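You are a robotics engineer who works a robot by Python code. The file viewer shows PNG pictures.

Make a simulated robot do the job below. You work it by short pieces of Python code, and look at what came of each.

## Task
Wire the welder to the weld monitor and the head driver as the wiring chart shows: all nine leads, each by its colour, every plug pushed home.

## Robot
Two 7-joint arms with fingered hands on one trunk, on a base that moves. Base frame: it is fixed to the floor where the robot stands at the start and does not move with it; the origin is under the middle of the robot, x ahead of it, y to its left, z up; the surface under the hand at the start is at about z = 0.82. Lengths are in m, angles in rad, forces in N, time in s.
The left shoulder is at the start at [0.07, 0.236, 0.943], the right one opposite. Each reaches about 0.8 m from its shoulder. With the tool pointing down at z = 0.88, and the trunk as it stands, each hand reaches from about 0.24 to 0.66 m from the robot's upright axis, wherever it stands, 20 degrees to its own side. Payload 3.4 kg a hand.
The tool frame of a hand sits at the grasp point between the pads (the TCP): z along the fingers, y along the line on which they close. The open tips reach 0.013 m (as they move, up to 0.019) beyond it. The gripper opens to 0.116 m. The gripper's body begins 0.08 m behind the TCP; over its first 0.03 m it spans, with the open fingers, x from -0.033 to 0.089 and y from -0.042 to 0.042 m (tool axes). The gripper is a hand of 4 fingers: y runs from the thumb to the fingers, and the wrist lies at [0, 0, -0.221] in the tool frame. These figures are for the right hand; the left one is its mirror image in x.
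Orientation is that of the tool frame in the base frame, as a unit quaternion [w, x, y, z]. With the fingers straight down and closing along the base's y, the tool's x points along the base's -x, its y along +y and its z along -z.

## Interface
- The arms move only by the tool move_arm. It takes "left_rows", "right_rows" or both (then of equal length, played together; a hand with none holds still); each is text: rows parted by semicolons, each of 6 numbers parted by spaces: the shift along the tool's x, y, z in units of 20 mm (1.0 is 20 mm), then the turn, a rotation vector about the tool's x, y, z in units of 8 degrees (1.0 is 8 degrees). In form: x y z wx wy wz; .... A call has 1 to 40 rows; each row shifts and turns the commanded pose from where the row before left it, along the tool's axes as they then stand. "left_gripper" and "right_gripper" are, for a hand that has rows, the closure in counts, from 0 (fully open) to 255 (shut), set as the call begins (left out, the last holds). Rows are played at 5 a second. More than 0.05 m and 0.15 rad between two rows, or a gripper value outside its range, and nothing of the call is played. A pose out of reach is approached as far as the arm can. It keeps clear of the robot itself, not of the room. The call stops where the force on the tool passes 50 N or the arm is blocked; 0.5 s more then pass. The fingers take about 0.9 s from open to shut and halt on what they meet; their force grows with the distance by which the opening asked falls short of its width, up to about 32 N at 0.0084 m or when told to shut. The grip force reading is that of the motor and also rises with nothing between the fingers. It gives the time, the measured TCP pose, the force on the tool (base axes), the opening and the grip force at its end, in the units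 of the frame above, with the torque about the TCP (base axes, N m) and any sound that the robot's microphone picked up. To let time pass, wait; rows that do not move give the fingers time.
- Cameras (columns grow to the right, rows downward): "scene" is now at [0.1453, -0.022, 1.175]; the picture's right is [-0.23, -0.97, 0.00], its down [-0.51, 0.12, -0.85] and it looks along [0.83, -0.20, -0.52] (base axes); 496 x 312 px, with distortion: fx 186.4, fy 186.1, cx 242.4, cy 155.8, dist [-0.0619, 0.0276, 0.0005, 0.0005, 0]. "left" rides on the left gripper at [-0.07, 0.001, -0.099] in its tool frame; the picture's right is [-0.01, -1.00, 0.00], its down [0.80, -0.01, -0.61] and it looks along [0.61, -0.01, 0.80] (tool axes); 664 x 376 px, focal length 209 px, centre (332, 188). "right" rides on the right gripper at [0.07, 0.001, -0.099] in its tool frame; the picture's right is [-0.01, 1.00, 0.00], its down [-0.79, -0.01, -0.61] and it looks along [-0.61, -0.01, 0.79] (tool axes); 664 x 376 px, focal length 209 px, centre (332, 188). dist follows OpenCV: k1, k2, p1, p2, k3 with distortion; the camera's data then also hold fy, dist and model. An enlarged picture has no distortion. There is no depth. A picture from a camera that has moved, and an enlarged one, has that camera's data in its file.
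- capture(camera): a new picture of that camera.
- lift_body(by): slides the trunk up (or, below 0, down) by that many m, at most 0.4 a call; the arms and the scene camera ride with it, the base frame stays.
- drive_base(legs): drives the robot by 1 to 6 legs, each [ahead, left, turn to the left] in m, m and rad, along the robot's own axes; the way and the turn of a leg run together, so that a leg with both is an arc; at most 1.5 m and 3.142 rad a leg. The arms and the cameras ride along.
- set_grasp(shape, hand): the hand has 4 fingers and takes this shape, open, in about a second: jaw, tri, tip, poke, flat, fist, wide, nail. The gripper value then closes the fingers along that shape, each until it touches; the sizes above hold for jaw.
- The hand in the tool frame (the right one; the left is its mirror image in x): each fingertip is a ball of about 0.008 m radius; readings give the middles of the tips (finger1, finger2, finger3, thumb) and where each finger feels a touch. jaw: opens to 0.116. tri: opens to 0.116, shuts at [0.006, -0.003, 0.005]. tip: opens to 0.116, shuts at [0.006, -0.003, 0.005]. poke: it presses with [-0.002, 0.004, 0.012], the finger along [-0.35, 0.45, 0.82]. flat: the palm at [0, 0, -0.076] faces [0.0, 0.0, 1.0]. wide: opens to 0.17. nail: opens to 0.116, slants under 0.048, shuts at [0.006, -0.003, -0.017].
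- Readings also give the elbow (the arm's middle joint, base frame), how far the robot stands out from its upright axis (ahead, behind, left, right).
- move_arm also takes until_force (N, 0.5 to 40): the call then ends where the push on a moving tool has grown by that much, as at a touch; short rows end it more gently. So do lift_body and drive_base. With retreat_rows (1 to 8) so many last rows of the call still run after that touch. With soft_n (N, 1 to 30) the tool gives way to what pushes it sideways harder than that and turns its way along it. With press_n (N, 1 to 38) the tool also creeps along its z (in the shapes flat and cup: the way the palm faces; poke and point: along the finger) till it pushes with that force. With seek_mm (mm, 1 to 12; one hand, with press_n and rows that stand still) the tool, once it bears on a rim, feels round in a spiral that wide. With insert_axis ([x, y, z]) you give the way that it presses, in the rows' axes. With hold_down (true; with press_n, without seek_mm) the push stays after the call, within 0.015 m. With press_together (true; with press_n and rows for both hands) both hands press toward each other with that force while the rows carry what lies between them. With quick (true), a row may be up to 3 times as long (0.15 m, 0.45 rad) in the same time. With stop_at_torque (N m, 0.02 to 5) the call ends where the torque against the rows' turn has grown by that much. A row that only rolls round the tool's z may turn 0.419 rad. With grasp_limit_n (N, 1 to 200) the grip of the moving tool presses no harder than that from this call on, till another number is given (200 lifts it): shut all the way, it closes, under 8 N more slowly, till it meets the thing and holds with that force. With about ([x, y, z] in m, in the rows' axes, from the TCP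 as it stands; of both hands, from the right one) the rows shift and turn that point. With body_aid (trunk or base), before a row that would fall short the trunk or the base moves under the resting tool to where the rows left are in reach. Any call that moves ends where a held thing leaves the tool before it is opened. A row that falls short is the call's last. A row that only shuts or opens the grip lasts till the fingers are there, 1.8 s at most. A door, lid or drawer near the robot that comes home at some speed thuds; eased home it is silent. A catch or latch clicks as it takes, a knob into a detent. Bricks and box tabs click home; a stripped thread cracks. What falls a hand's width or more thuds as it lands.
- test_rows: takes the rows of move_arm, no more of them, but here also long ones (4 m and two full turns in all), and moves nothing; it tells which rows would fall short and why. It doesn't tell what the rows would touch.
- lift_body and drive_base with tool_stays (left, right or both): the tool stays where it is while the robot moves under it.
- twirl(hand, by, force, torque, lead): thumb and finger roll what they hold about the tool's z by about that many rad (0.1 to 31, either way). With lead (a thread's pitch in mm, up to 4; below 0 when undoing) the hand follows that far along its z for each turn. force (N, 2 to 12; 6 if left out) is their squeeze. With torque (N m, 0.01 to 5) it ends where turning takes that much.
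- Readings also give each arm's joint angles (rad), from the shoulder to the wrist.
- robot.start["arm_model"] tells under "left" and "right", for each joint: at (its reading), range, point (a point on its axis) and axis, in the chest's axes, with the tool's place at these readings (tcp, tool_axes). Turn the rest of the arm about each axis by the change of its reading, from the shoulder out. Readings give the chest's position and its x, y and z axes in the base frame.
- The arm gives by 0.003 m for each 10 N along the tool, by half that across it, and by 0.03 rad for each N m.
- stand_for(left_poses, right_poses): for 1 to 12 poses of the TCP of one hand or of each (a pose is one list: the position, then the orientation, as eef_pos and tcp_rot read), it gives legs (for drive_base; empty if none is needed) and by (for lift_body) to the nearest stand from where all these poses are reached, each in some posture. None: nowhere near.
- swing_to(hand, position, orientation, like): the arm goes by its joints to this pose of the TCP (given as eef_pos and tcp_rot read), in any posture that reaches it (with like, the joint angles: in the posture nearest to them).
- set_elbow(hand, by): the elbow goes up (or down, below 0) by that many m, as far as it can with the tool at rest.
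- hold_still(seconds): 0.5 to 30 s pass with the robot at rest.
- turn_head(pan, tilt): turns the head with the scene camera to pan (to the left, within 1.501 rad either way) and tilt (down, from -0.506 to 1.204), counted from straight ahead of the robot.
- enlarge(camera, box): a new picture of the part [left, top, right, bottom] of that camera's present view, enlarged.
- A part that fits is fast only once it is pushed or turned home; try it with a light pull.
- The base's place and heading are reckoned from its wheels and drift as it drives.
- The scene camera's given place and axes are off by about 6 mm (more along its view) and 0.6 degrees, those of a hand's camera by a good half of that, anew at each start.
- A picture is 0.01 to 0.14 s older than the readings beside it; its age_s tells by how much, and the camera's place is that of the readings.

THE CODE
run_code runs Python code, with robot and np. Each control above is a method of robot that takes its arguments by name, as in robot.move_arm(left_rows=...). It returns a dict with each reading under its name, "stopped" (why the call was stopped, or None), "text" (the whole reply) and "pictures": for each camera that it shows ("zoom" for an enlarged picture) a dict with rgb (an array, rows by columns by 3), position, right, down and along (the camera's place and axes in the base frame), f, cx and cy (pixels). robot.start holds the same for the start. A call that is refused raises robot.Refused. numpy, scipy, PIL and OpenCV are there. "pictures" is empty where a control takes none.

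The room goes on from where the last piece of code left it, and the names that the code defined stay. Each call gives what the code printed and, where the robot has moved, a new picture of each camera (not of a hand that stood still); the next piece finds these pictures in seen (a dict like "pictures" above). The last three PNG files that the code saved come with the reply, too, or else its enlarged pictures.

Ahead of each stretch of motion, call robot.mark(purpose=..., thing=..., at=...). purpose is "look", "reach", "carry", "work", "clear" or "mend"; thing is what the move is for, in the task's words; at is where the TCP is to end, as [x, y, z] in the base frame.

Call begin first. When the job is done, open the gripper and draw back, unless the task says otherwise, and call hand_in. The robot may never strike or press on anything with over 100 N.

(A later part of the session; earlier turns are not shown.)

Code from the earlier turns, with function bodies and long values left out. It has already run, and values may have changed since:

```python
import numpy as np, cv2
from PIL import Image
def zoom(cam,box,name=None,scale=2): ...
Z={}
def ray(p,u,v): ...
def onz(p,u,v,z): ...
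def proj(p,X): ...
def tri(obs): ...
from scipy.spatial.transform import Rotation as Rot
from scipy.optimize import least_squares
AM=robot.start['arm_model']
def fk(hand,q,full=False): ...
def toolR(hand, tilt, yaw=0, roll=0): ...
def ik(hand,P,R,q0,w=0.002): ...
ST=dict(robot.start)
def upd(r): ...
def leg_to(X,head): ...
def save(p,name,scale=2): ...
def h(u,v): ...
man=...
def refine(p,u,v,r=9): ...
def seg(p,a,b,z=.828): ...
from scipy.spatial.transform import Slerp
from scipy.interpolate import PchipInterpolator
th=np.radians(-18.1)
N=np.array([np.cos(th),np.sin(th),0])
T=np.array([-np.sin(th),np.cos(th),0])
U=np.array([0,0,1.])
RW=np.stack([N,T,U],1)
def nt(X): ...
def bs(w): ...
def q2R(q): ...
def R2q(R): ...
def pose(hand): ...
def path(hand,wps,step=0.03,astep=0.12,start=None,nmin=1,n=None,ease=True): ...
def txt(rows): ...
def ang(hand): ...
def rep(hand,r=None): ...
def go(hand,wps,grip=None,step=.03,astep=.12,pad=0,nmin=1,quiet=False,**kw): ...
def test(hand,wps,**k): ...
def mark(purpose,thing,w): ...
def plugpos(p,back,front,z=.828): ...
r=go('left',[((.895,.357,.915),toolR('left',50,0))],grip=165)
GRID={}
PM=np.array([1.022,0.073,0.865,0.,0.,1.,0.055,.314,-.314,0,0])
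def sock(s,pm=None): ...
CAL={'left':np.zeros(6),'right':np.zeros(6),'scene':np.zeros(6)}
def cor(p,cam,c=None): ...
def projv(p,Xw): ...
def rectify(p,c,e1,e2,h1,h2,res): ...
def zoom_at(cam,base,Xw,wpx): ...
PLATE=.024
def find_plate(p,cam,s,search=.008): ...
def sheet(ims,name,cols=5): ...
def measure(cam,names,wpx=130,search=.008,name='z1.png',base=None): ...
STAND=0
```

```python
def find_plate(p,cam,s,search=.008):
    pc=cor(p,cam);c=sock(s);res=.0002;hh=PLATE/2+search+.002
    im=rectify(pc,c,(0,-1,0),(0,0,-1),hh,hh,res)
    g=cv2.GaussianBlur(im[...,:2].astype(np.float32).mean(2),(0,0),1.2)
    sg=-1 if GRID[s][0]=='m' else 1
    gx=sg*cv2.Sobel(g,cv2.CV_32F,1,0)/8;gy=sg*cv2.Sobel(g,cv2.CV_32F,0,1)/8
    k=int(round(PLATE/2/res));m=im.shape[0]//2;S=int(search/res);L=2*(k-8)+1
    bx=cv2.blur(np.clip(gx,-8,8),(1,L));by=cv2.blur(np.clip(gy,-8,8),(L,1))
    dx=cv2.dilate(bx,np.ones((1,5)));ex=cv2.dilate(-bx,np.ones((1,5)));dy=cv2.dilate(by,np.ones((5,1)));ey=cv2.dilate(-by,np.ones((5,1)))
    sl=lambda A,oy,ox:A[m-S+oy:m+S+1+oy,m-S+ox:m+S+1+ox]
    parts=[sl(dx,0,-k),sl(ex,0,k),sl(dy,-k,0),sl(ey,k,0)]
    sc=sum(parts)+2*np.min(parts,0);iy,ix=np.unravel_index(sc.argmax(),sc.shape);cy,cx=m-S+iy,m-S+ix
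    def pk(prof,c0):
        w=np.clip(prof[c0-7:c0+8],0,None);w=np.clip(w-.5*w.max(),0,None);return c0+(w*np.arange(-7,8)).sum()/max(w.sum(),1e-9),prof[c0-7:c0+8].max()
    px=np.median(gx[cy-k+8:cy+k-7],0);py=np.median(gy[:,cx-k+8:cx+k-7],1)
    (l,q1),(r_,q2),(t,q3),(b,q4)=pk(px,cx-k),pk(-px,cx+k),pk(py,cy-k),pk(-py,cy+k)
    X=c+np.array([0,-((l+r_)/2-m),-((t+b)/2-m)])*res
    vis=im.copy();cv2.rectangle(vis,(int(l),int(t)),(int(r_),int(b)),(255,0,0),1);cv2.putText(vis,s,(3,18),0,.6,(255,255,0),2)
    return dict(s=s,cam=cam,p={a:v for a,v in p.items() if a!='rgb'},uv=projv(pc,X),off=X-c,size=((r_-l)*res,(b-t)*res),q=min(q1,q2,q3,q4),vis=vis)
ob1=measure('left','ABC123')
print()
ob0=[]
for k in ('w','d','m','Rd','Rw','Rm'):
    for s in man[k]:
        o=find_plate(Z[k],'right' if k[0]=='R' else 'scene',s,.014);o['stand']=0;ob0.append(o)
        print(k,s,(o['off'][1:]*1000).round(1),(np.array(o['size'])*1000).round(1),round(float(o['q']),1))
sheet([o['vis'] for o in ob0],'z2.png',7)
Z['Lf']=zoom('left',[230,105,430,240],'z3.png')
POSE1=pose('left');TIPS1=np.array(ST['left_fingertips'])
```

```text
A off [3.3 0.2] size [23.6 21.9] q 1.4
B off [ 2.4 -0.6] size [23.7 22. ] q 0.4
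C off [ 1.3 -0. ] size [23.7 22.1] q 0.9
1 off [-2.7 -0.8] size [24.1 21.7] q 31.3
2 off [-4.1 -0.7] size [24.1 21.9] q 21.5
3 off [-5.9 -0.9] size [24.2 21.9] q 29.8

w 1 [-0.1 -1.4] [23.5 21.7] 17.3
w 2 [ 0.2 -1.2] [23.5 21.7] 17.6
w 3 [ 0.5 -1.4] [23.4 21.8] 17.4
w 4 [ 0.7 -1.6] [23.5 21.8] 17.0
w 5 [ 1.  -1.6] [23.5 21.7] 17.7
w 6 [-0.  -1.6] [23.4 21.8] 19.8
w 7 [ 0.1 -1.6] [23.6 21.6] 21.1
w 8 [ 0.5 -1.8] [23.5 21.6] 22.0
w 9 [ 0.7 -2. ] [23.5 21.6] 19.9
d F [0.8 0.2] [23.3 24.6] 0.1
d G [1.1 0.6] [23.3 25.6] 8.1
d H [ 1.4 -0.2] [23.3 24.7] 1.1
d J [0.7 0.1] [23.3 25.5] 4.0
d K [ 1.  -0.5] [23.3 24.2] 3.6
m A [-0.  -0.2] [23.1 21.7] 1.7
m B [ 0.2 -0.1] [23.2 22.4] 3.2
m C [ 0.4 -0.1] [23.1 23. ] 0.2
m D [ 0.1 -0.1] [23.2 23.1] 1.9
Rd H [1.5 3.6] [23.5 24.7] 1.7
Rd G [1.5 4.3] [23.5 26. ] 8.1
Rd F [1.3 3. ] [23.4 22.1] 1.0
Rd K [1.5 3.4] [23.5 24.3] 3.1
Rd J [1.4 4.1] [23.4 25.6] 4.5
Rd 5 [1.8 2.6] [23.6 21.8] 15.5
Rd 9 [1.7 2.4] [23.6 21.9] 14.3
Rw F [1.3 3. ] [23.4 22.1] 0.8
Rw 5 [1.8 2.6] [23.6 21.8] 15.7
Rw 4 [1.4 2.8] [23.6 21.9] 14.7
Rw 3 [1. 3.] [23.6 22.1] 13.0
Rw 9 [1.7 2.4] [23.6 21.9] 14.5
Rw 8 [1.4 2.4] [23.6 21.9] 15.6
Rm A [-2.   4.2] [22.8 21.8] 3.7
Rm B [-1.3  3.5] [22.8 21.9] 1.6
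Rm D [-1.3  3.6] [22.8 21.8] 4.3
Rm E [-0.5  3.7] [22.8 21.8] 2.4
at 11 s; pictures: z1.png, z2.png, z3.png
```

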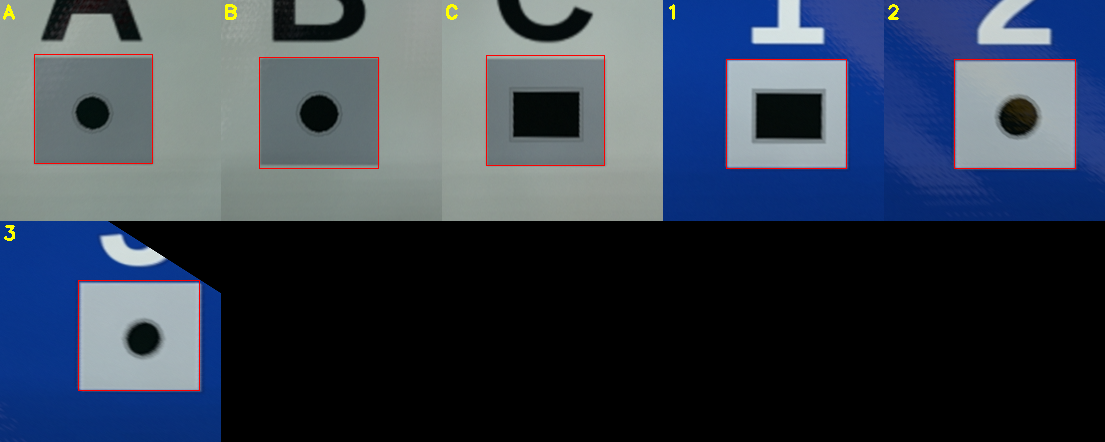

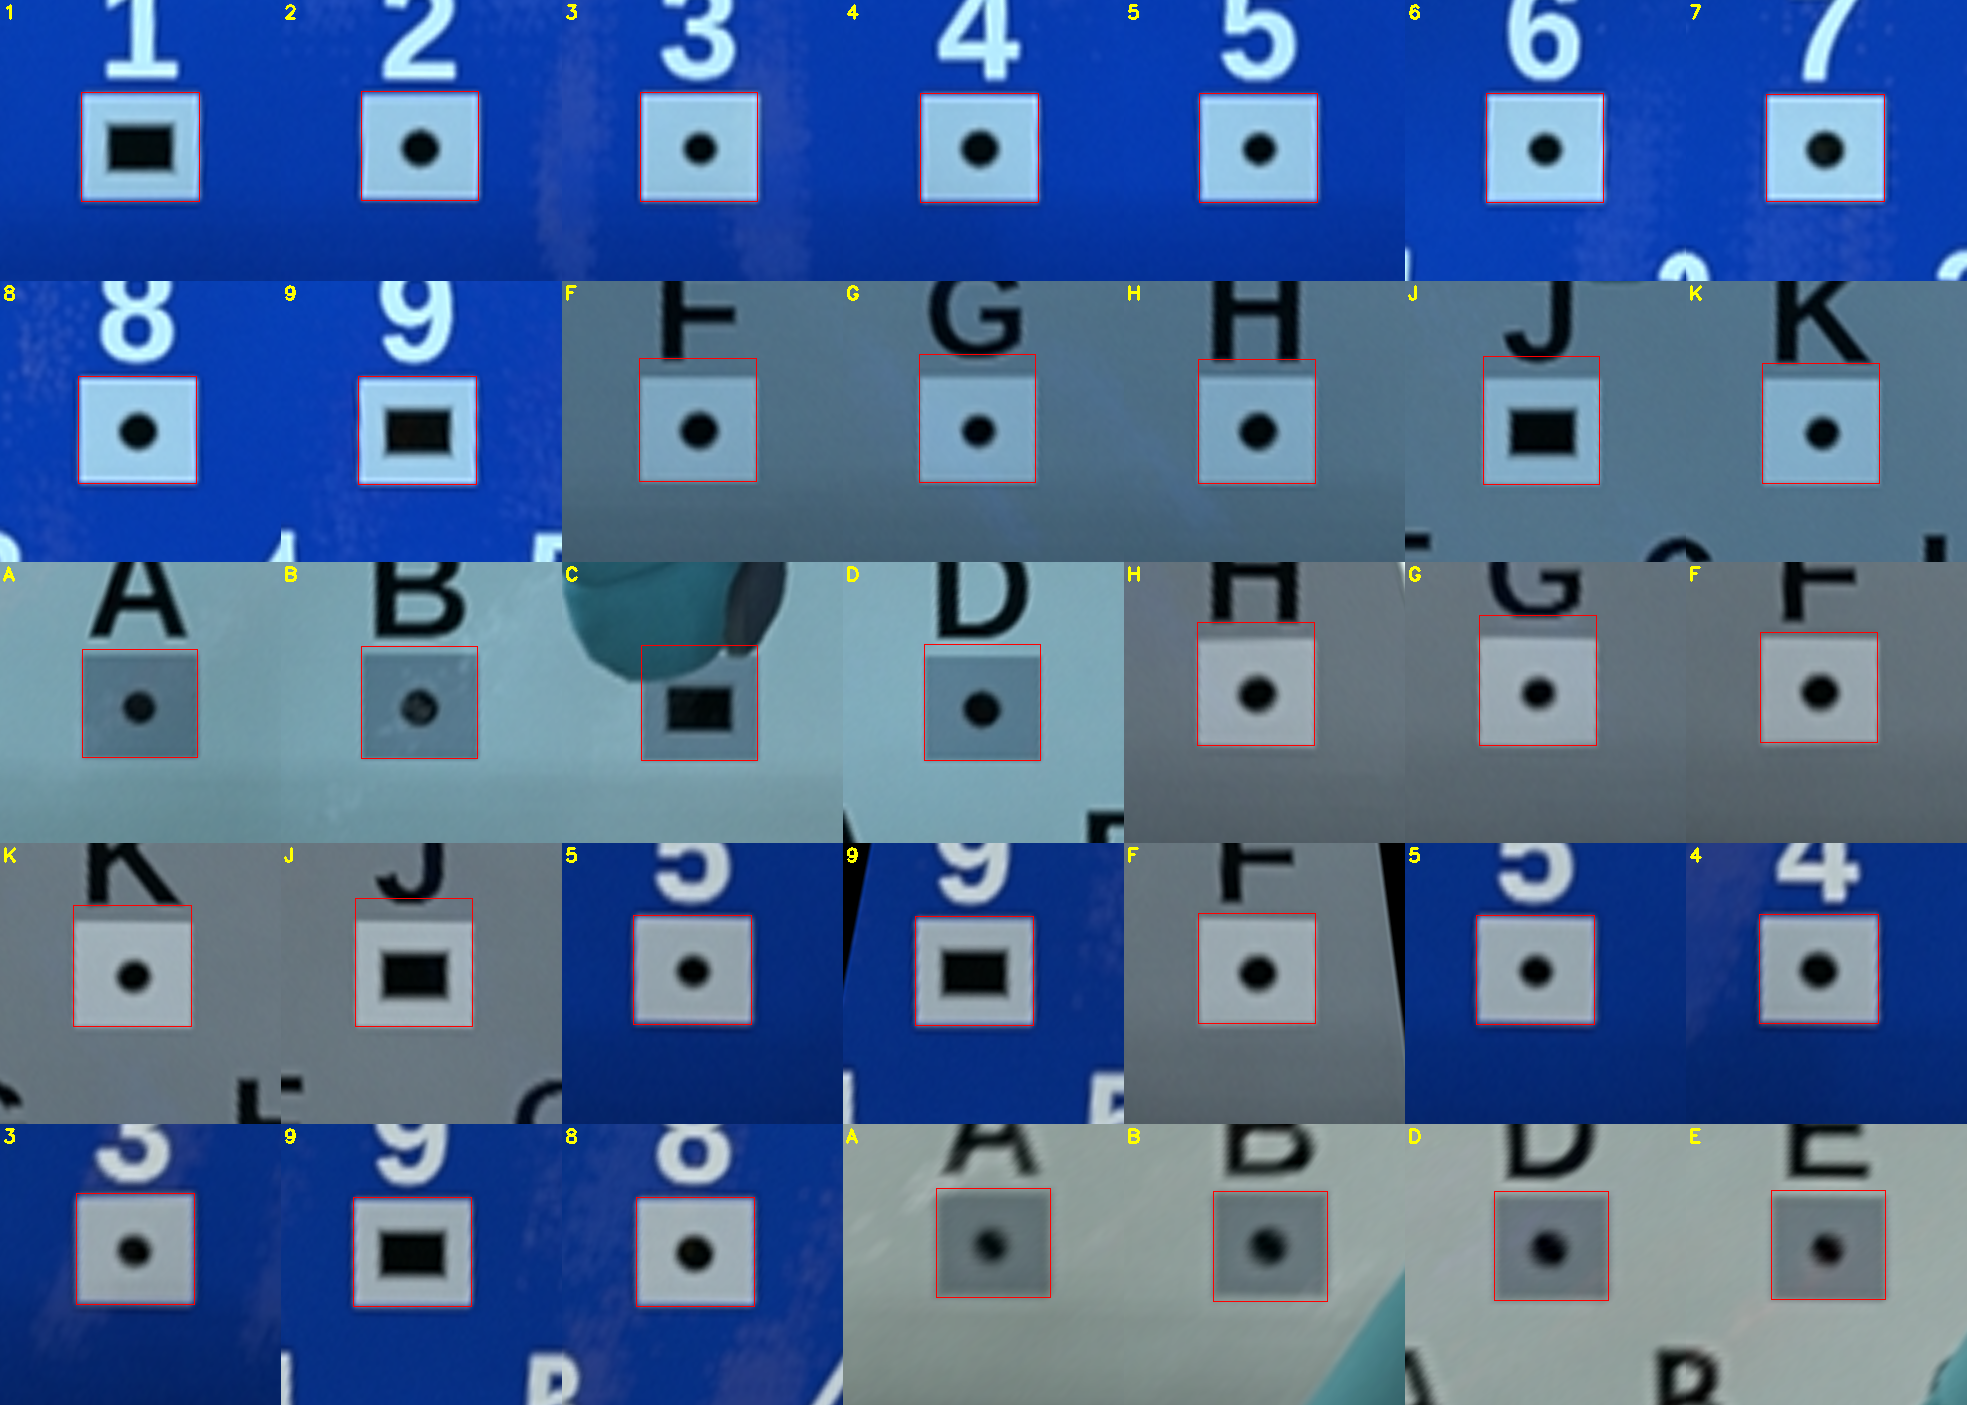

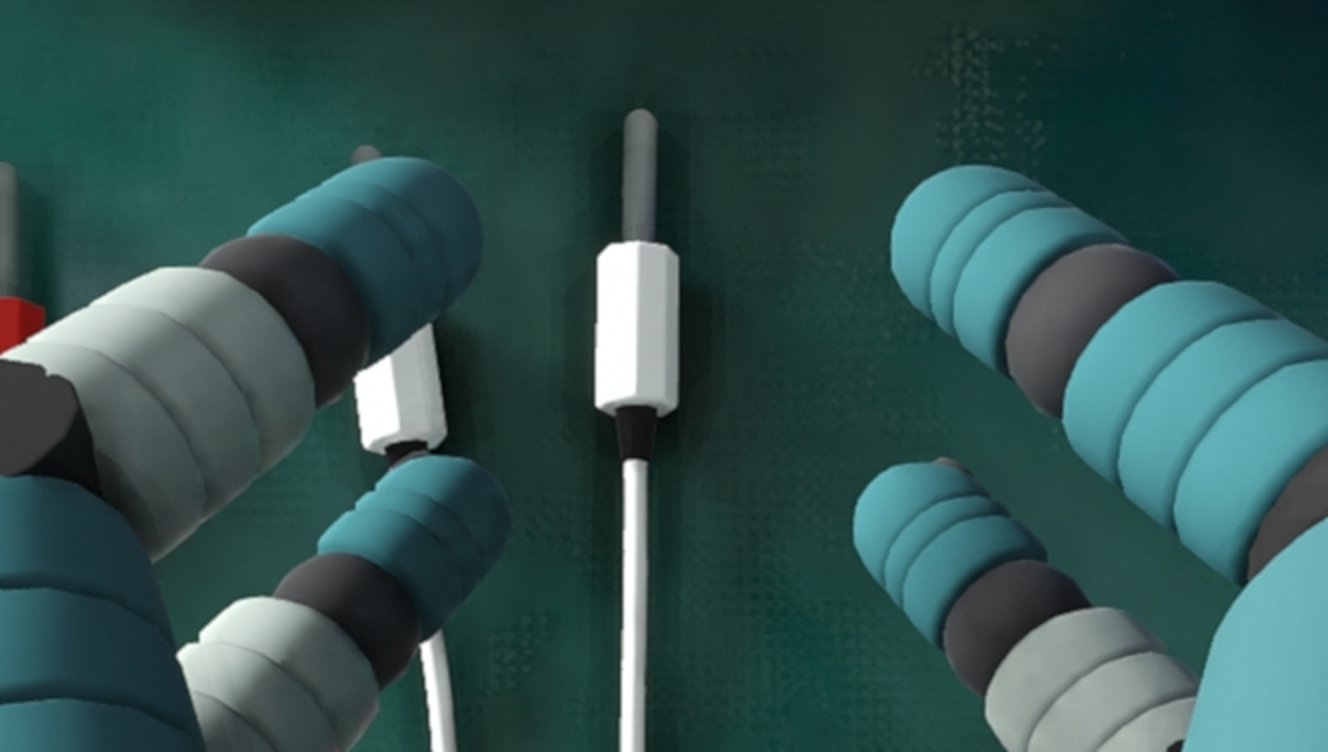

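```python
HOLE={s:('usb' if s in '1C9J' else 'bar' if s in '356AGKE' else 'jack') for s in GRID}
def find_hole(p,cam,s,search=.008):
    pc=cor(p,cam);c=sock(s);res=.0002;hh=.012+search
    im=rectify(pc,c,(0,-1,0),(0,0,-1),hh,hh,res);m=im.shape[0]//2
    g=cv2.GaussianBlur(im[...,2].astype(np.float32),(0,0),.8)
    def shape(e):
        yy,xx=np.mgrid[-50:51,-50:51]*res
        if HOLE[s]=='usb': return (abs(xx)<.0066+e)&(abs(yy)<.0045+e)
        return np.hypot(xx,yy)<(.0033 if HOLE[s]=='bar' else .0037)+e
    inn=shape(-.0006).astype(np.float32);ring=(shape(.003)&~shape(.0012)).astype(np.float32)
    a=cv2.filter2D(g,-1,inn/inn.sum());b=cv2.filter2D(g,-1,ring/ring.sum());b2=cv2.filter2D(g*g,-1,ring/ring.sum())
    sc=b-a-1.0*np.sqrt(np.clip(b2-b*b,0,None));S=int(search/res)
    iy,ix=np.unravel_index(sc[m-S:m+S+1,m-S:m+S+1].argmax(),(2*S+1,2*S+1));cy,cx=m-S+iy,m-S+ix
    w=g[cy-50:cy+51,cx-50:cx+51];lo,hi=a[cy,cx],b[cy,cx]
    wt=np.clip(((hi-w)/max(hi-lo,1)-.35)/.3,0,1)*shape(.0012);yy,xx=np.mgrid[-50:51,-50:51]
    fx,fy=cx+(wt*xx).sum()/max(wt.sum(),1),cy+(wt*yy).sum()/max(wt.sum(),1)
    X=c+np.array([0,-(fx-m),-(fy-m)])*res
    vis=im.copy();cv2.drawMarker(vis,(int(round(fx)),int(round(fy))),(255,0,0),cv2.MARKER_CROSS,70,1);cv2.putText(vis,s,(3,18),0,.6,(255,255,0),2)
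    ar=wt.sum()/shape(0).sum();q=sc[cy,cx]/max(hi,1)
    return dict(s=s,cam=cam,p={a_:v for a_,v in p.items() if a_!='rgb'},uv=projv(pc,X),off=X-c,size=ar,q=q,vis=vis,ok=bool(.8<ar<1.25 and q>.5))
def measure(cam,names,wpx=130,search=.006,name='z1.png',base=None):
    base=base or robot.capture(camera=cam)['pictures'][cam];out=[];vs=[];line=''
    for s in names:
        p=zoom_at(cam,base,sock(s),wpx)
        if p is None: continue
        o=find_hole(p,cam,s,search);o['stand']=STAND;o['clock']=ST['clock'];vs.append(o['vis'])
        line+='%s%s a%.2f q%.2f%s | '%(s,(o['off'][1:]*1000).round(1),o['size'],o['q'],'' if o['ok'] else ' BAD')
        if o['ok']: out.append(o)
    print(line)
    if name and vs: sheet(vs,name,6)
    return out
OBS=measure('left','ABC123',search=.008)
for k in ('w','d','m','Rd','Rw','Rm'):
    for s in man[k]:
        o=find_hole(Z[k],'right' if k[0]=='R' else 'scene',s,.008);o['stand']=0;o['clock']=7
        if o['ok']: OBS.append(o)
        else: print('bad',k,s,o['size'],o['q'])
def tipobs(p,cam,P,R,tips,uvs):
    return [dict(cam=cam,p={a:v for a,v in p.items() if a!='rgb'},X=P+R@t,uv=np.array(h(*uv))) for t,uv in zip(tips,uvs)]
for t in TIPS1: print(t,(projv(Z['Lf'],POSE1[0]+POSE1[1]@t)+.5)*2-.5)
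```

```text
A[ 3.6 -0.5] a0.98 q0.88 | B[ 2.5 -0.6] a1.01 q0.92 | C[ 1.2 -0.8] a1.02 q0.92 | 1[-3.1 -1.1] a1.05 q0.93 | 2[-4.8 -1.3] a1.06 q0.92 | 3[-6.6 -1.5] a1.05 q0.92 | 
[-0.0184  0.0282  0.0045] [384.2911 231.7865]
[0.0189 0.0272 0.0046] [439.4809 524.6013]
[ 0.0186 -0.0284  0.0058] [915.5657 518.8106]
[-0.0187 -0.0279  0.0053] [962.0333 229.2799]
at 11 s; pictures: z1.png
```

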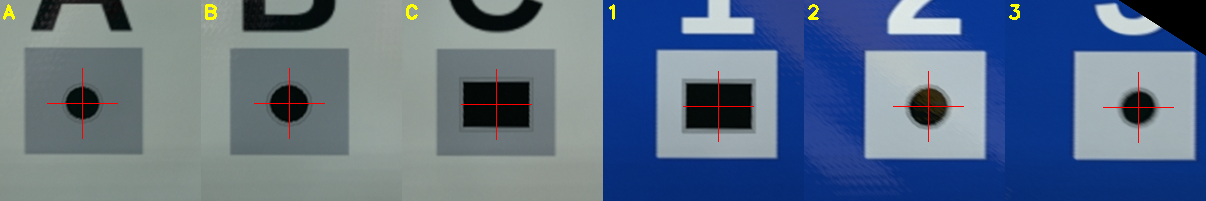

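```python
TIPO=tipobs(Z['Lf'],'left',*POSE1,np.array([[-.019,.0282,.005],[.019,.0282,.005],[.019,-.0282,.005],[-.019,-.0282,.005]]),[(405,237),(447,520),(917,525),(970,245)])
STANDS={0:np.zeros(3)}  # extra n,t,yaw of the panel as seen from each later stand
PM0=PM.copy()
def pm_at(pm,st):
    q=pm.copy();q[0]+=st[0];q[1]+=st[1];q[3]+=st[2];return q
PMB=PM.copy()
def bundle(verbose=True):
    global PM,PMB
    ks=[k for k in STANDS if k!=0]
    groups=sorted({(o['cam'],round(o['clock'],1)) for o in OBS})
    def unpack(x):
        c={'left':x[11:17],'right':x[17:23],'scene':x[23:29]};st={0:np.zeros(3)}
        for i,k in enumerate(ks): st[k]=x[29+3*i:32+3*i]
        return x[:11],c,st
    def f(x,det=False):
        pm,c,st=unpack(x);r=[];SC={}
        for o in OBS:
            key=(o['s'],o['stand'])
            if key not in SC: SC[key]=sock(o['s'],pm_at(pm,st[o['stand']]))
            X=SC[key];p=cor(o['p'],o['cam'],c[o['cam']]);d=np.linalg.norm(bs(X)-p['position'])
            e=(projv(p,X)-o['uv'])/p['f']*d
            r+=list(e if det else e/(.0002+.001*d))
        for o in TIPO:
            p=cor(o['p'],o['cam'],c[o['cam']]);e=(projv(p,o['X'])-o['uv'])/p['f']*.125
            r+=list(e if det else e/.0008)
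        if det: return np.array(r).reshape(-1,2)*1000
        r+=list((pm-PM0)/np.array([.05,.05,.02,2,.1,.004,.003,.01,.01,.0005,.0005]))
        for k in c: r+=list(c[k]/(np.array([.004,.004,.006,.007,.007,.007])*(1 if k=='scene' else .55)))
        for k in ks: r+=list(st[k]/np.array([.02,.02,2]))
        return np.array(r)
    x0=np.r_[PMB,CAL['left'],CAL['right'],CAL['scene'],np.concatenate([STANDS[k] for k in ks]) if ks else []]
    s=least_squares(f,x0,loss='soft_l1',x_scale='jac');pm,c,st=unpack(s.x)
    PMB=pm.copy();CAL.update({k:v.copy() for k,v in c.items()});STANDS.update(st);PM=pm_at(PMB,STANDS[STAND])
    sd=np.sqrt(np.diag(np.linalg.inv(s.jac.T@s.jac)))
    print('PM',PM,'sd',sd[:3])
    if verbose:
        for i,k in enumerate(('left','right','scene')): print(k,(CAL[k][:3]*1000).round(1),np.degrees(CAL[k][3:]).round(2),'sd',(sd[11+6*i:14+6*i]*1000).round(1))
        e=f(s.x,True)
        for g in groups:
            ee=np.array([e[i] for i,o in enumerate(OBS) if (o['cam'],round(o['clock'],1))==g]);print(g,len(ee),'mean',ee.mean(0).round(2),'max',abs(ee).max().round(2))
        print('tips',e[len(OBS):].round(1).tolist())
bundle()
def onw(p,cam,uv,z): return nt(onz(cor(p,cam),*h(*uv),z))
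for z in (.826,.828,.830):
    print(z,onw(Z['Lf'],'left',(636,400),z),onw(Z['Lf'],'left',(640,112),z),'w',np.linalg.norm(onw(Z['Lf'],'left',(595,330),z+.003)-onw(Z['Lf'],'left',(679,330),z+.003)),onw(Z['pl'],'scene',(791,138),z))
# table height from the foot of the panels
def onn(p,cam,uv,n):
    o,d=ray(cor(p,cam),*uv);o,d=nt(o),nt(d);return o+d*(n-o[0])/d[0]
print(onn(Z['w'],'scene',h(490,547),PM[0]),onn(Z['Rw'],'right',h(600,274),PM[0]),onn(Z['m'],'scene',h(550,553),PM[0]))
```

```text
PM [ 1.0179  0.0758  0.8708 -0.0924  0.0058  0.9972  0.0547  0.3142 -0.3137  0.      0.    ] sd [0.0012 0.0012 0.0017]
left [-1.  -0.6 -2.7] [-0.02 -0.06 -0.06] sd [0.5 0.7 1.5]
right [-0.3 -0.7 -5.1] [ 0.06  0.16 -0.07] sd [1.8 1.7 2.6]
scene [-2.9 -1.6 -7.9] [ 0.16  0.05 -0.01] sd [2.6 3.4 2.7]
('left', 11.0) 6 mean [ 0.   -0.01] max 0.04
('right', 7) 17 mean [ 0.   -0.01] max 0.2
('scene', 7) 18 mean [-0. -0.] max 0.4
tips [[-0.3, -0.2], [-0.2, 0.7], [0.2, 0.5], [0.1, -0.6]]
0.826 [0.9216 0.3642 0.826 ] [0.9805 0.3641 0.826 ] w 0.01565296939323592 [0.9832 0.366  0.826 ]
0.828 [0.921  0.3641 0.828 ] [0.9794 0.364  0.828 ] w 0.015501491395522043 [0.9807 0.3648 0.828 ]
0.83 [0.9204 0.364  0.83  ] [0.9783 0.364  0.83  ] w 0.015350013397808166 [0.9781 0.3636 0.83  ]
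[1.0179 0.0754 0.8239] [1.0179 0.0271 0.8244] [1.0179 0.3885 0.8239]
at 11 s; pictures: none, as the robot has not moved
```

```python
def intool(p,cam,uv,P,R,x):
    o,d=ray(cor(p,cam),*uv);o=R.T@(nt(o)-P);d=R.T@nt(d);return o+d*(x-o[0])/d[0]
for nm,uv,x in [('UL tip',(405,237),-.019),('UL j2',(280,322),-.019),('UL kn',(20,425),-.019),('LL tip',(447,520),.019),('LL j2',(345,620),.019),('LL kn',(170,720),.019),('LR tip',(917,525),.019),('LR j2',(1015,628),.019),('UR j2',(1095,335),-.019)]:
    print(nm,intool(Z['Lf'],'left',h(*uv),*POSE1,x))
Lb=robot.capture(camera='left')['pictures']['left']
for nm,uv,x in [('UL kn',(198,200),-.019),('UL base',(218,310),-.019),('UR kn',(465,205),-.019)]: print(nm,intool(Lb,'left',uv,*POSE1,x))
print('wL back',onw(Z['pl'],'scene',(645,238),.832),onw(Z['pl'],'scene',(668,152),.832),onw(Z['Lf'],'left',(405,440),.832),onw(Z['Lf'],'left',(365,147),.832))
Z['t']=zoom('left',[140,100,340,330],'z1.png')
```

```text
UL tip [-0.019   0.0279  0.0045]
UL j2 [-0.019   0.0357 -0.012 ]
UL kn [-0.019   0.0514 -0.0276]
LL tip [0.019  0.0282 0.0062]
LL j2 [ 0.019   0.0366 -0.0107]
LL kn [ 0.019   0.0507 -0.0246]
LR tip [ 0.019  -0.0281  0.0058]
LR j2 [ 0.019  -0.0359 -0.0112]
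UR j2 [-0.019  -0.0354 -0.0131]
UL kn [-0.019   0.0521 -0.04  ]
UL base [-0.019   0.0276 -0.079 ]
UR kn [-0.019  -0.049  -0.0418]
wL back [0.9081 0.4029 0.832 ] [0.9658 0.4146 0.832 ] [0.9122 0.4054 0.832 ] [0.9694 0.4161 0.832 ]
at 11 s; pictures: z1.png
```

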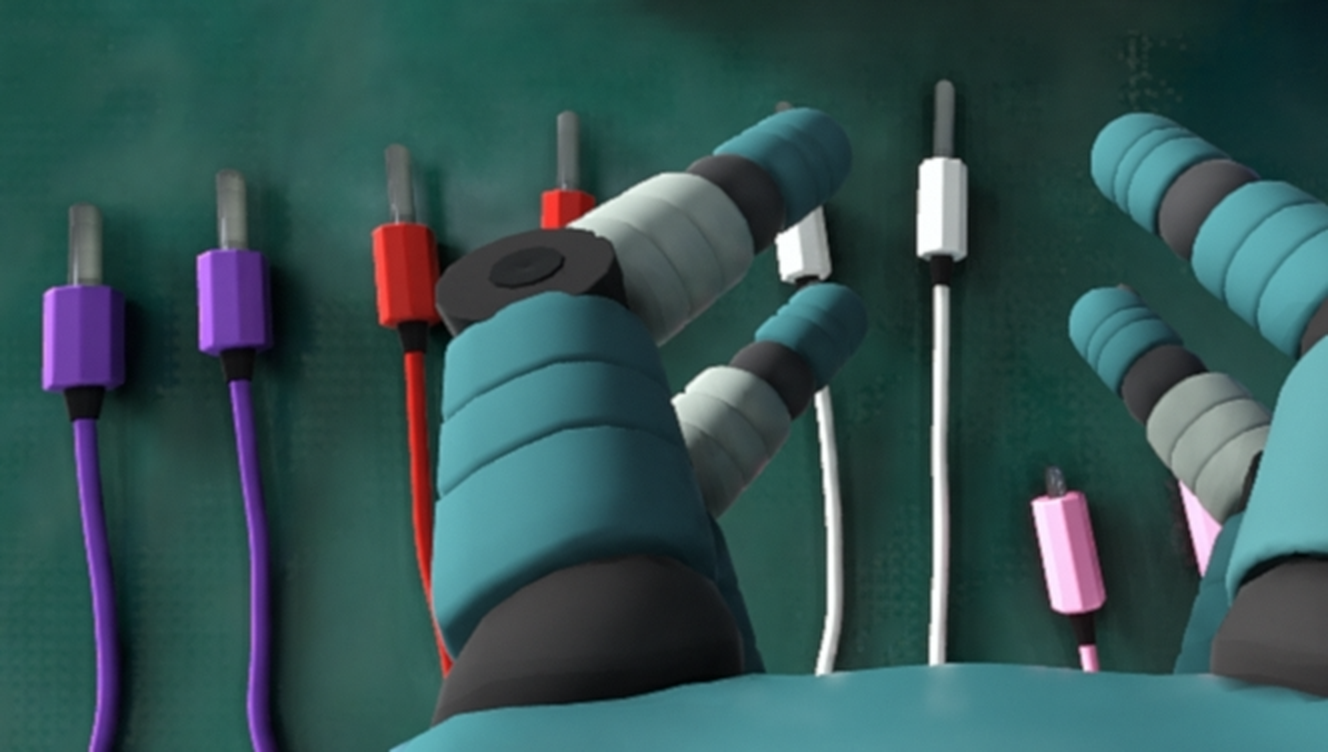

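```python
TILT=72
def PIN(hand): return np.array([.019 if hand=='left' else -.019,0,.005])
def tcp(hand,Xw,R,pt=None): return np.asarray(Xw,float)-R@(PIN(hand) if pt is None else pt)
def pinch(hand): P,R=pose(hand);return P+R@PIN(hand)
def cnt(w): return int(round(255*(1-w/.1156)))
Rg=toolR('left',TILT,0)
w=tcp('left',(.915,.3635,.853),Rg)
mark('reach','white lead, first plug',tcp('left',(.927,.3635,.833),Rg))
r=go('left',[(w,Rg)],grip=cnt(.025),step=.02,astep=.1)
print(pinch('left'),ST['left_fingertips'],ST['left_joint angles'])
OBS+=measure('left','ABCDE1267')
Z['Lf2']=zoom('left',[250,130,414,240],'z2.png');POSE2=pose('left')
bundle()
```

```text
left P [0.9116 0.3611 0.8832] tilt/yaw/roll [66.39  0.33 -0.06] F [ 0.1  0.7 -0.1] w 0.0243 gf 0.0 elb [0.48 0.55 1.03] t 12.4
['left hand out of reach, approached as far as the arm can: row 4 (row 4: joint 5 at its end (1 is at the shoulder); short by 0.006 m and 0.052 rad)', "left joints allow a turn about the tool's z of: [2.793, -3.84]"]
[0.9086 0.3611 0.8638] [[-0.0193, 0.0203, 0.0039], [0.0192, 0.0204, 0.0043], [0.0189, -0.0205, 0.004], [-0.0188, -0.0197, 0.005]] [1.431, 1.108, -1.641, 1.885, -2.847, 0.801, -0.175]
A[0.5 0.8] a0.93 q0.87 | B[1.  0.7] a0.96 q0.91 | C[1.5 0.6] a0.96 q0.92 | D[0.6 0.3] a0.97 q0.56 | E[1.  0.3] a0.97 q0.72 | 1[2.9 0.3] a0.98 q0.93 | 2[3.6 0.1] a1.00 q0.85 | 6[ 2.9 -0.2] a0.98 q0.94 | 
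PM [ 1.0213  0.0785  0.8731  0.4719 -0.0308  1.0004  0.0546  0.3142 -0.315  -0.0002 -0.    ] sd [0.001  0.0012 0.0008]
left [-0.  -0.1 -5.3] [ 0.19 -0.43 -0.84] sd [0.6 0.6 1. ]
right [-0.4  2.3 -5.6] [-0.17  0.32 -0.52] sd [1.7 2.4 2.5]
scene [-3.  -2.8 -7.9] [ 0.35 -0.15 -0.35] sd [2.8 4.2 2.6]
('left', 11.0) 6 mean [-0.95 -0.15] max 1.98
('left', 12.4) 8 mean [0.46 0.08] max 1.79
('right', 7) 17 mean [0.01 0.01] max 0.75
('scene', 7) 18 mean [-0.01 -0.01] max 0.34
tips [[0.6, -0.1], [0.2, 0.2], [-0.3, 0.7], [-0.5, 0.2]]
at 12 s; pictures: scene, left, z1.png, z2.png
```

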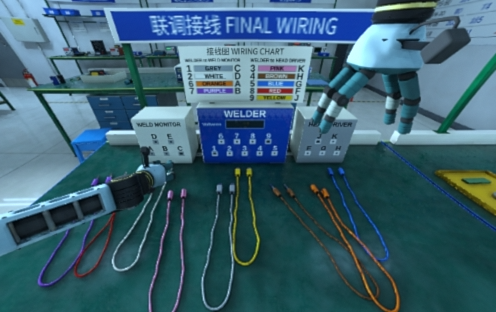

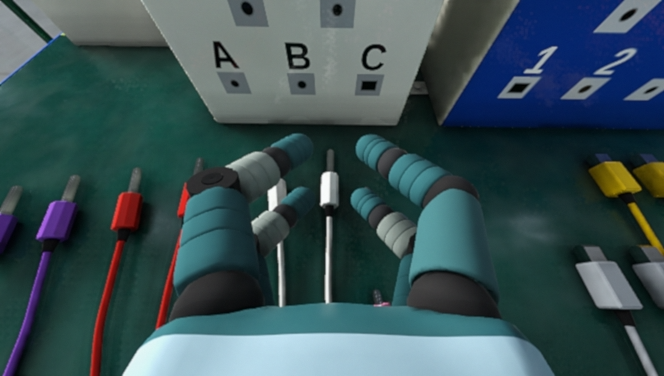

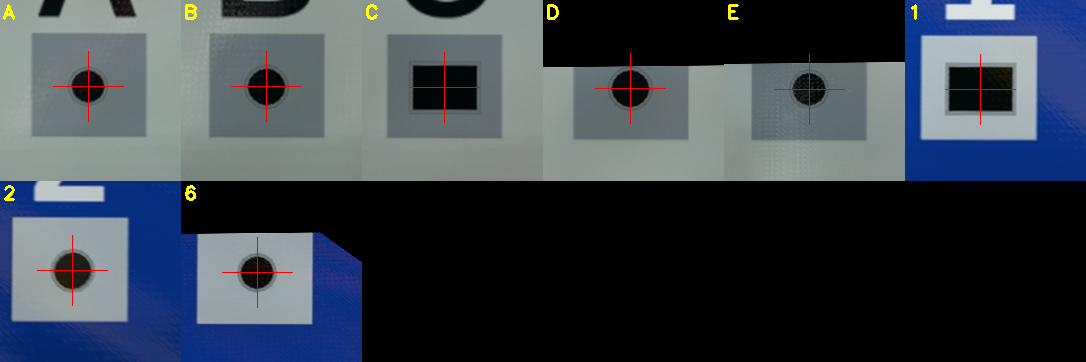

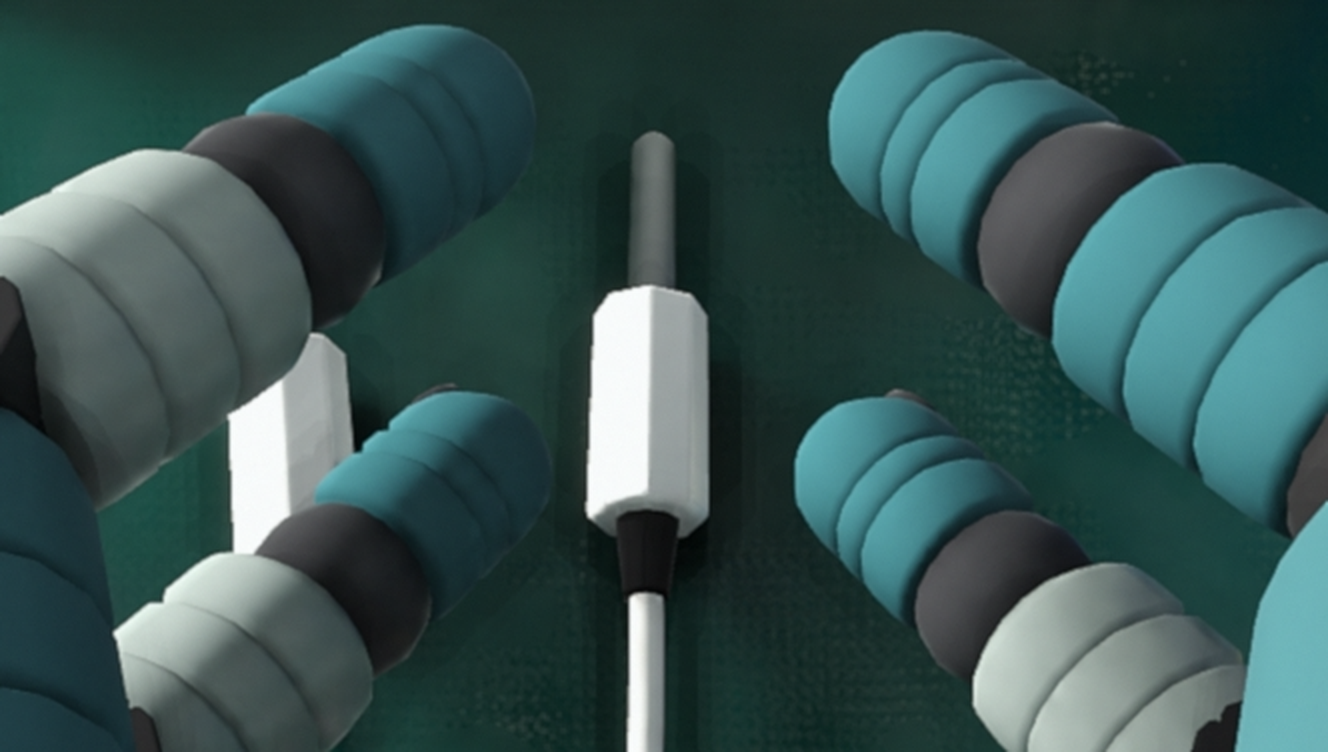

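```python
def chest():
    return nt(ST['chest position']),RW.T@np.array(ST['chest axes']).T
def to_chest(P,R,dz=0,dt=0,dn=0):
    c,A=chest();c=c+[dn,dt,dz];return A.T@(np.asarray(P)-c),A.T@R
def ik_sw(hand,P,R,psi,q0):
    rg=np.array(AM[hand]['range']);sh=np.array(AM[hand]['point'][1]);sg=1 if hand=='left' else -1
    Wr=P-R[:,2]*.2214;a=(Wr-sh)/np.linalg.norm(Wr-sh);o=np.cross([0,0,1.],a)*sg;o/=np.linalg.norm(o);u=np.cross(a,o)*sg
    nrm=-np.sin(psi)*o+np.cos(psi)*u;dirn=np.cos(psi)*o+np.sin(psi)*u
    def f(q):
        p_,R_,pts=fk(hand,q,True);e=pts[3]-sh
        return np.r_[p_-P,0.2*Rot.from_matrix(R_@R.T).as_rotvec(),.1*np.arctan2(e@nrm,e@dirn)]
    s=least_squares(f,q0,method='lm');return s.x,np.linalg.norm(s.fun),fk(hand,s.x,True)[2][3]
print(chest(),ST['trunk travel left (down, up)'])
q=np.array(ST['left_joint angles']);print(fk('left',q)[0],to_chest(*pose('left'))[0])
for dz in (0,-.05,-.1):
  for nm,X in [('pick w',(.927,.364,.833)),('pick g',(.85,.16,.833)),('pick pu',(.88,.6,.833)),('sock2',(.995,.135,.87)),('sockD',(.995,.42,.925))]:
    Rg=toolR('left',72);P,R=to_chest(tcp('left',X,Rg),Rg,dz);qq=q.copy();s=''
    for psi in (-40,-20,0,20,40,60):
        qq,e,el=ik_sw('left',P,R,np.radians(psi),qq)
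        s+=' | %d: j3 %.2f j5 %.2f j6 %.2f j7 %.2f z%.2f%s'%(psi,qq[2],qq[4],qq[5],qq[6],el[2]+1.052+dz,'!' if e>1e-3 else '')
    print(dz,nm,s)
```

```text
(array([0.26  , 0.0878, 1.05  ]), array([[ 1.    ,  0.0061,  0.0025],
       [-0.0061,  1.    ,  0.0003],
       [-0.0025, -0.0004,  1.    ]])) [-0.559, 0.381]
[ 0.6474  0.2781 -0.1631] [ 0.6504  0.2773 -0.1651]
0 pick w  | -40: j3 -0.49 j5 -3.05 j6 0.75 j7 -0.79 z0.87 | -20: j3 -0.89 j5 -3.10 j6 0.73 j7 -0.41 z0.93 | 0: j3 -1.50 j5 -3.15 j6 0.73 j7 -0.03 z0.99 | 20: j3 -2.15 j5 -3.20 j6 0.74 j7 0.36 z1.06 | 40: j3 -2.59 j5 -3.24 j6 0.75 j7 0.73 z1.12 | 60: j3 -2.88 j5 -3.26 j6 0.78 j7 1.10 z1.16
0 pick g  | -40: j3 -1.04 j5 -3.44 j6 1.28 j7 -0.40 z0.86 | -20: j3 -1.38 j5 -3.30 j6 1.34 j7 -0.12 z0.93 | 0: j3 -1.76 j5 -3.14 j6 1.36 j7 0.16 z1.00 | 20: j3 -2.10 j5 -2.99 j6 1.34 j7 0.44 z1.07 | 40: j3 -2.37 j5 -2.84 j6 1.28 j7 0.71 z1.13 | 60: j3 -2.58 j5 -2.71 j6 1.18 j7 0.99 z1.18
0 pick pu  | -40: j3 0.17 j5 -5.16 j6 -0.53 j7 1.29 z0.88 | -20: j3 -0.05 j5 -5.11 j6 -0.32 j7 1.52 z0.94 | 0: j3 -0.50 j5 -5.39 j6 -0.11 j7 2.07 z0.99 | 20: j3 -2.32 j5 -7.30 j6 -0.14 j7 4.26 z1.05 | 40: j3 -3.00 j5 -7.46 j6 -0.35 j7 4.69 z1.10 | 60: j3 -3.25 j5 -7.39 j6 -0.56 j7 4.90 z1.14
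0 sock2  | -40: j3 -0.99 j5 -3.29 j6 0.98 j7 -0.49 z0.92 | -20: j3 -1.31 j5 -3.13 j6 0.99 j7 -0.26 z0.96 | 0: j3 -1.64 j5 -2.97 j6 0.97 j7 -0.03 z1.01 | 20: j3 -1.97 j5 -2.81 j6 0.92 j7 0.20 z1.06 | 40: j3 -2.28 j5 -2.67 j6 0.85 j7 0.43 z1.10 | 60: j3 -2.56 j5 -2.54 j6 0.75 j7 0.66 z1.13
0 sockD  | -40: j3 -0.53 j5 -2.67 j6 0.75 j7 -1.10 z0.93 | -20: j3 -0.96 j5 -2.64 j6 0.64 j7 -0.79 z0.98 | 0: j3 -1.54 j5 -2.66 j6 0.54 j7 -0.44 z1.04 | 20: j3 -2.13 j5 -2.78 j6 0.44 j7 -0.00 z1.09 | 40: j3 -2.57 j5 -3.00 j6 0.39 j7 0.53 z1.15 | 60: j3 -2.89 j5 -3.28 j6 0.39 j7 1.13 z1.18
-0.05 pick w  | -40: j3 -0.47 j5 -2.94 j6 0.86 j7 -0.86 z0.84 | -20: j3 -0.88 j5 -2.94 j6 0.81 j7 -0.51 z0.90 | 0: j3 -1.53 j5 -2.97 j6 0.76 j7 -0.14 z0.97 | 20: j3 -2.20 j5 -3.03 j6 0.72 j7 0.24 z1.04 | 40: j3 -2.63 j5 -3.10 j6 0.70 j7 0.64 z1.10 | 60: j3 -2.91 j5 -3.18 j6 0.70 j7 1.05 z1.15
-0.05 pick g  | -40: j3 -0.99 j5 -3.34 j6 1.37 j7 -0.49 z0.83 | -20: j3 -1.32 j5 -3.18 j6 1.40 j7 -0.20 z0.89 | 0: j3 -1.69 j5 -3.02 j6 1.39 j7 0.08 z0.97 | 20: j3 -2.04 j5 -2.87 j6 1.34 j7 0.36 z1.04 | 40: j3 -2.33 j5 -2.74 j6 1.25 j7 0.63 z1.11 | 60: j3 -2.54 j5 -2.63 j6 1.12 j7 0.90 z1.16
-0.05 pick pu  | -40: j3 0.20 j5 -2.06 j6 0.63 j7 -1.74 z0.85 | -20: j3 0.01 j5 -1.98 j6 0.41 j7 -1.54 z0.90 | 0: j3 -0.44 j5 -2.05 j6 0.20 j7 -1.20 z0.97 | 20: j3 -2.87 j5 -3.67 j6 0.08 j7 0.69 z1.03 | 40: j3 -3.19 j5 -4.30 j6 0.28 j7 1.58 z1.08 | 60: j3 -3.37 j5 -4.28 j6 0.50 j7 1.84 z1.12
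-0.05 sock2  | -40: j3 -0.95 j5 -3.20 j6 1.05 j7 -0.58 z0.89 | -20: j3 -1.27 j5 -3.03 j6 1.05 j7 -0.35 z0.93 | 0: j3 -1.60 j5 -2.86 j6 1.01 j7 -0.12 z0.98 | 20: j3 -1.94 j5 -2.70 j6 0.94 j7 0.11 z1.03 | 40: j3 -2.25 j5 -2.56 j6 0.84 j7 0.33 z1.08 | 60: j3 -2.53 j5 -2.43 j6 0.72 j7 0.55 z1.11
-0.05 sockD  | -40: j3 -0.56 j5 -2.60 j6 0.84 j7 -1.12 z0.90 | -20: j3 -1.00 j5 -2.52 j6 0.72 j7 -0.86 z0.95 | 0: j3 -1.58 j5 -2.49 j6 0.58 j7 -0.56 z1.01 | 20: j3 -2.17 j5 -2.54 j6 0.45 j7 -0.20 z1.07 | 40: j3 -2.60 j5 -2.74 j6 0.34 j7 0.31 z1.12 | 60: j3 -2.92 j5 -3.15 j6 0.29 j7 1.03 z1.16
-0.1 pick w  | -40: j3 -0.46 j5 -2.84 j6 0.97 j7 -0.90 z0.80 | -20: j3 -0.88 j5 -2.80 j6 0.89 j7 -0.59 z0.87 | 0: j3 -1.55 j5 -2.80 j6 0.80 j7 -0.25 z0.94 | 20: j3 -2.24 j5 -2.85 j6 0.71 j7 0.12 z1.01 | 40: j3 -2.66 j5 -2.94 j6 0.65 j7 0.53 z1.08 | 60: j3 -2.93 j5 -3.08 j6 0.61 j7 0.98 z1.12
-0.1 pick g  | -40: j3 -0.93 j5 -3.24 j6 1.46 j7 -0.56 z0.79 | -20: j3 -1.25 j5 -3.07 j6 1.47 j7 -0.28 z0.86 | 0: j3 -1.62 j5 -2.90 j6 1.42 j7 0.00 z0.94 | 20: j3 -1.98 j5 -2.75 j6 1.33 j7 0.27 z1.02 | 40: j3 -2.27 j5 -2.62 j6 1.21 j7 0.54 z1.09 | 60: j3 -2.49 j5 -2.53 j6 1.05 j7 0.80 z1.14
-0.1 pick pu  | -40: j3 0.20 j5 -2.06 j6 0.72 j7 -1.67 z0.82 | -20: j3 0.04 j5 -1.95 j6 0.50 j7 -1.49 z0.88 | 0: j3 -0.59 j5 -1.90 j6 0.28 j7 -1.28 z0.94 | 20: j3 0.03 j5 -2.48 j6 0.06 j7 -0.43 z1.00 | 40: j3 -0.16 j5 -1.22 j6 -0.20 j7 -1.43 z1.06 | 60: j3 -0.30 j5 -1.22 j6 -0.43 j7 -1.16 z1.10
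-0.1 sock2  | -40: j3 -0.92 j5 -3.13 j6 1.12 j7 -0.65 z0.86 | -20: j3 -1.23 j5 -2.94 j6 1.10 j7 -0.43 z0.90 | 0: j3 -1.56 j5 -2.76 j6 1.04 j7 -0.21 z0.96 | 20: j3 -1.90 j5 -2.59 j6 0.95 j7 0.00 z1.01 | 40: j3 -2.21 j5 -2.43 j6 0.83 j7 0.21 z1.05 | 60: j3 -2.50 j5 -2.30 j6 0.69 j7 0.42 z1.09
-0.1 sockD  | -40: j3 -0.59 j5 -2.53 j6 0.92 j7 -1.15 z0.87 | -20: j3 -1.04 j5 -2.41 j6 0.78 j7 -0.92 z0.92 | 0: j3 -1.62 j5 -2.32 j6 0.63 j7 -0.68 z0.98 | 20: j3 -2.19 j5 -2.29 j6 0.47 j7 -0.40 z1.04 | 40: j3 -2.61 j5 -2.40 j6 0.31 j7 0.01 z1.09 | 60: j3 -2.93 j5 -2.91 j6 0.20 j7 0.81 z1.13
at 12 s; pictures: none, as the robot has not moved
```

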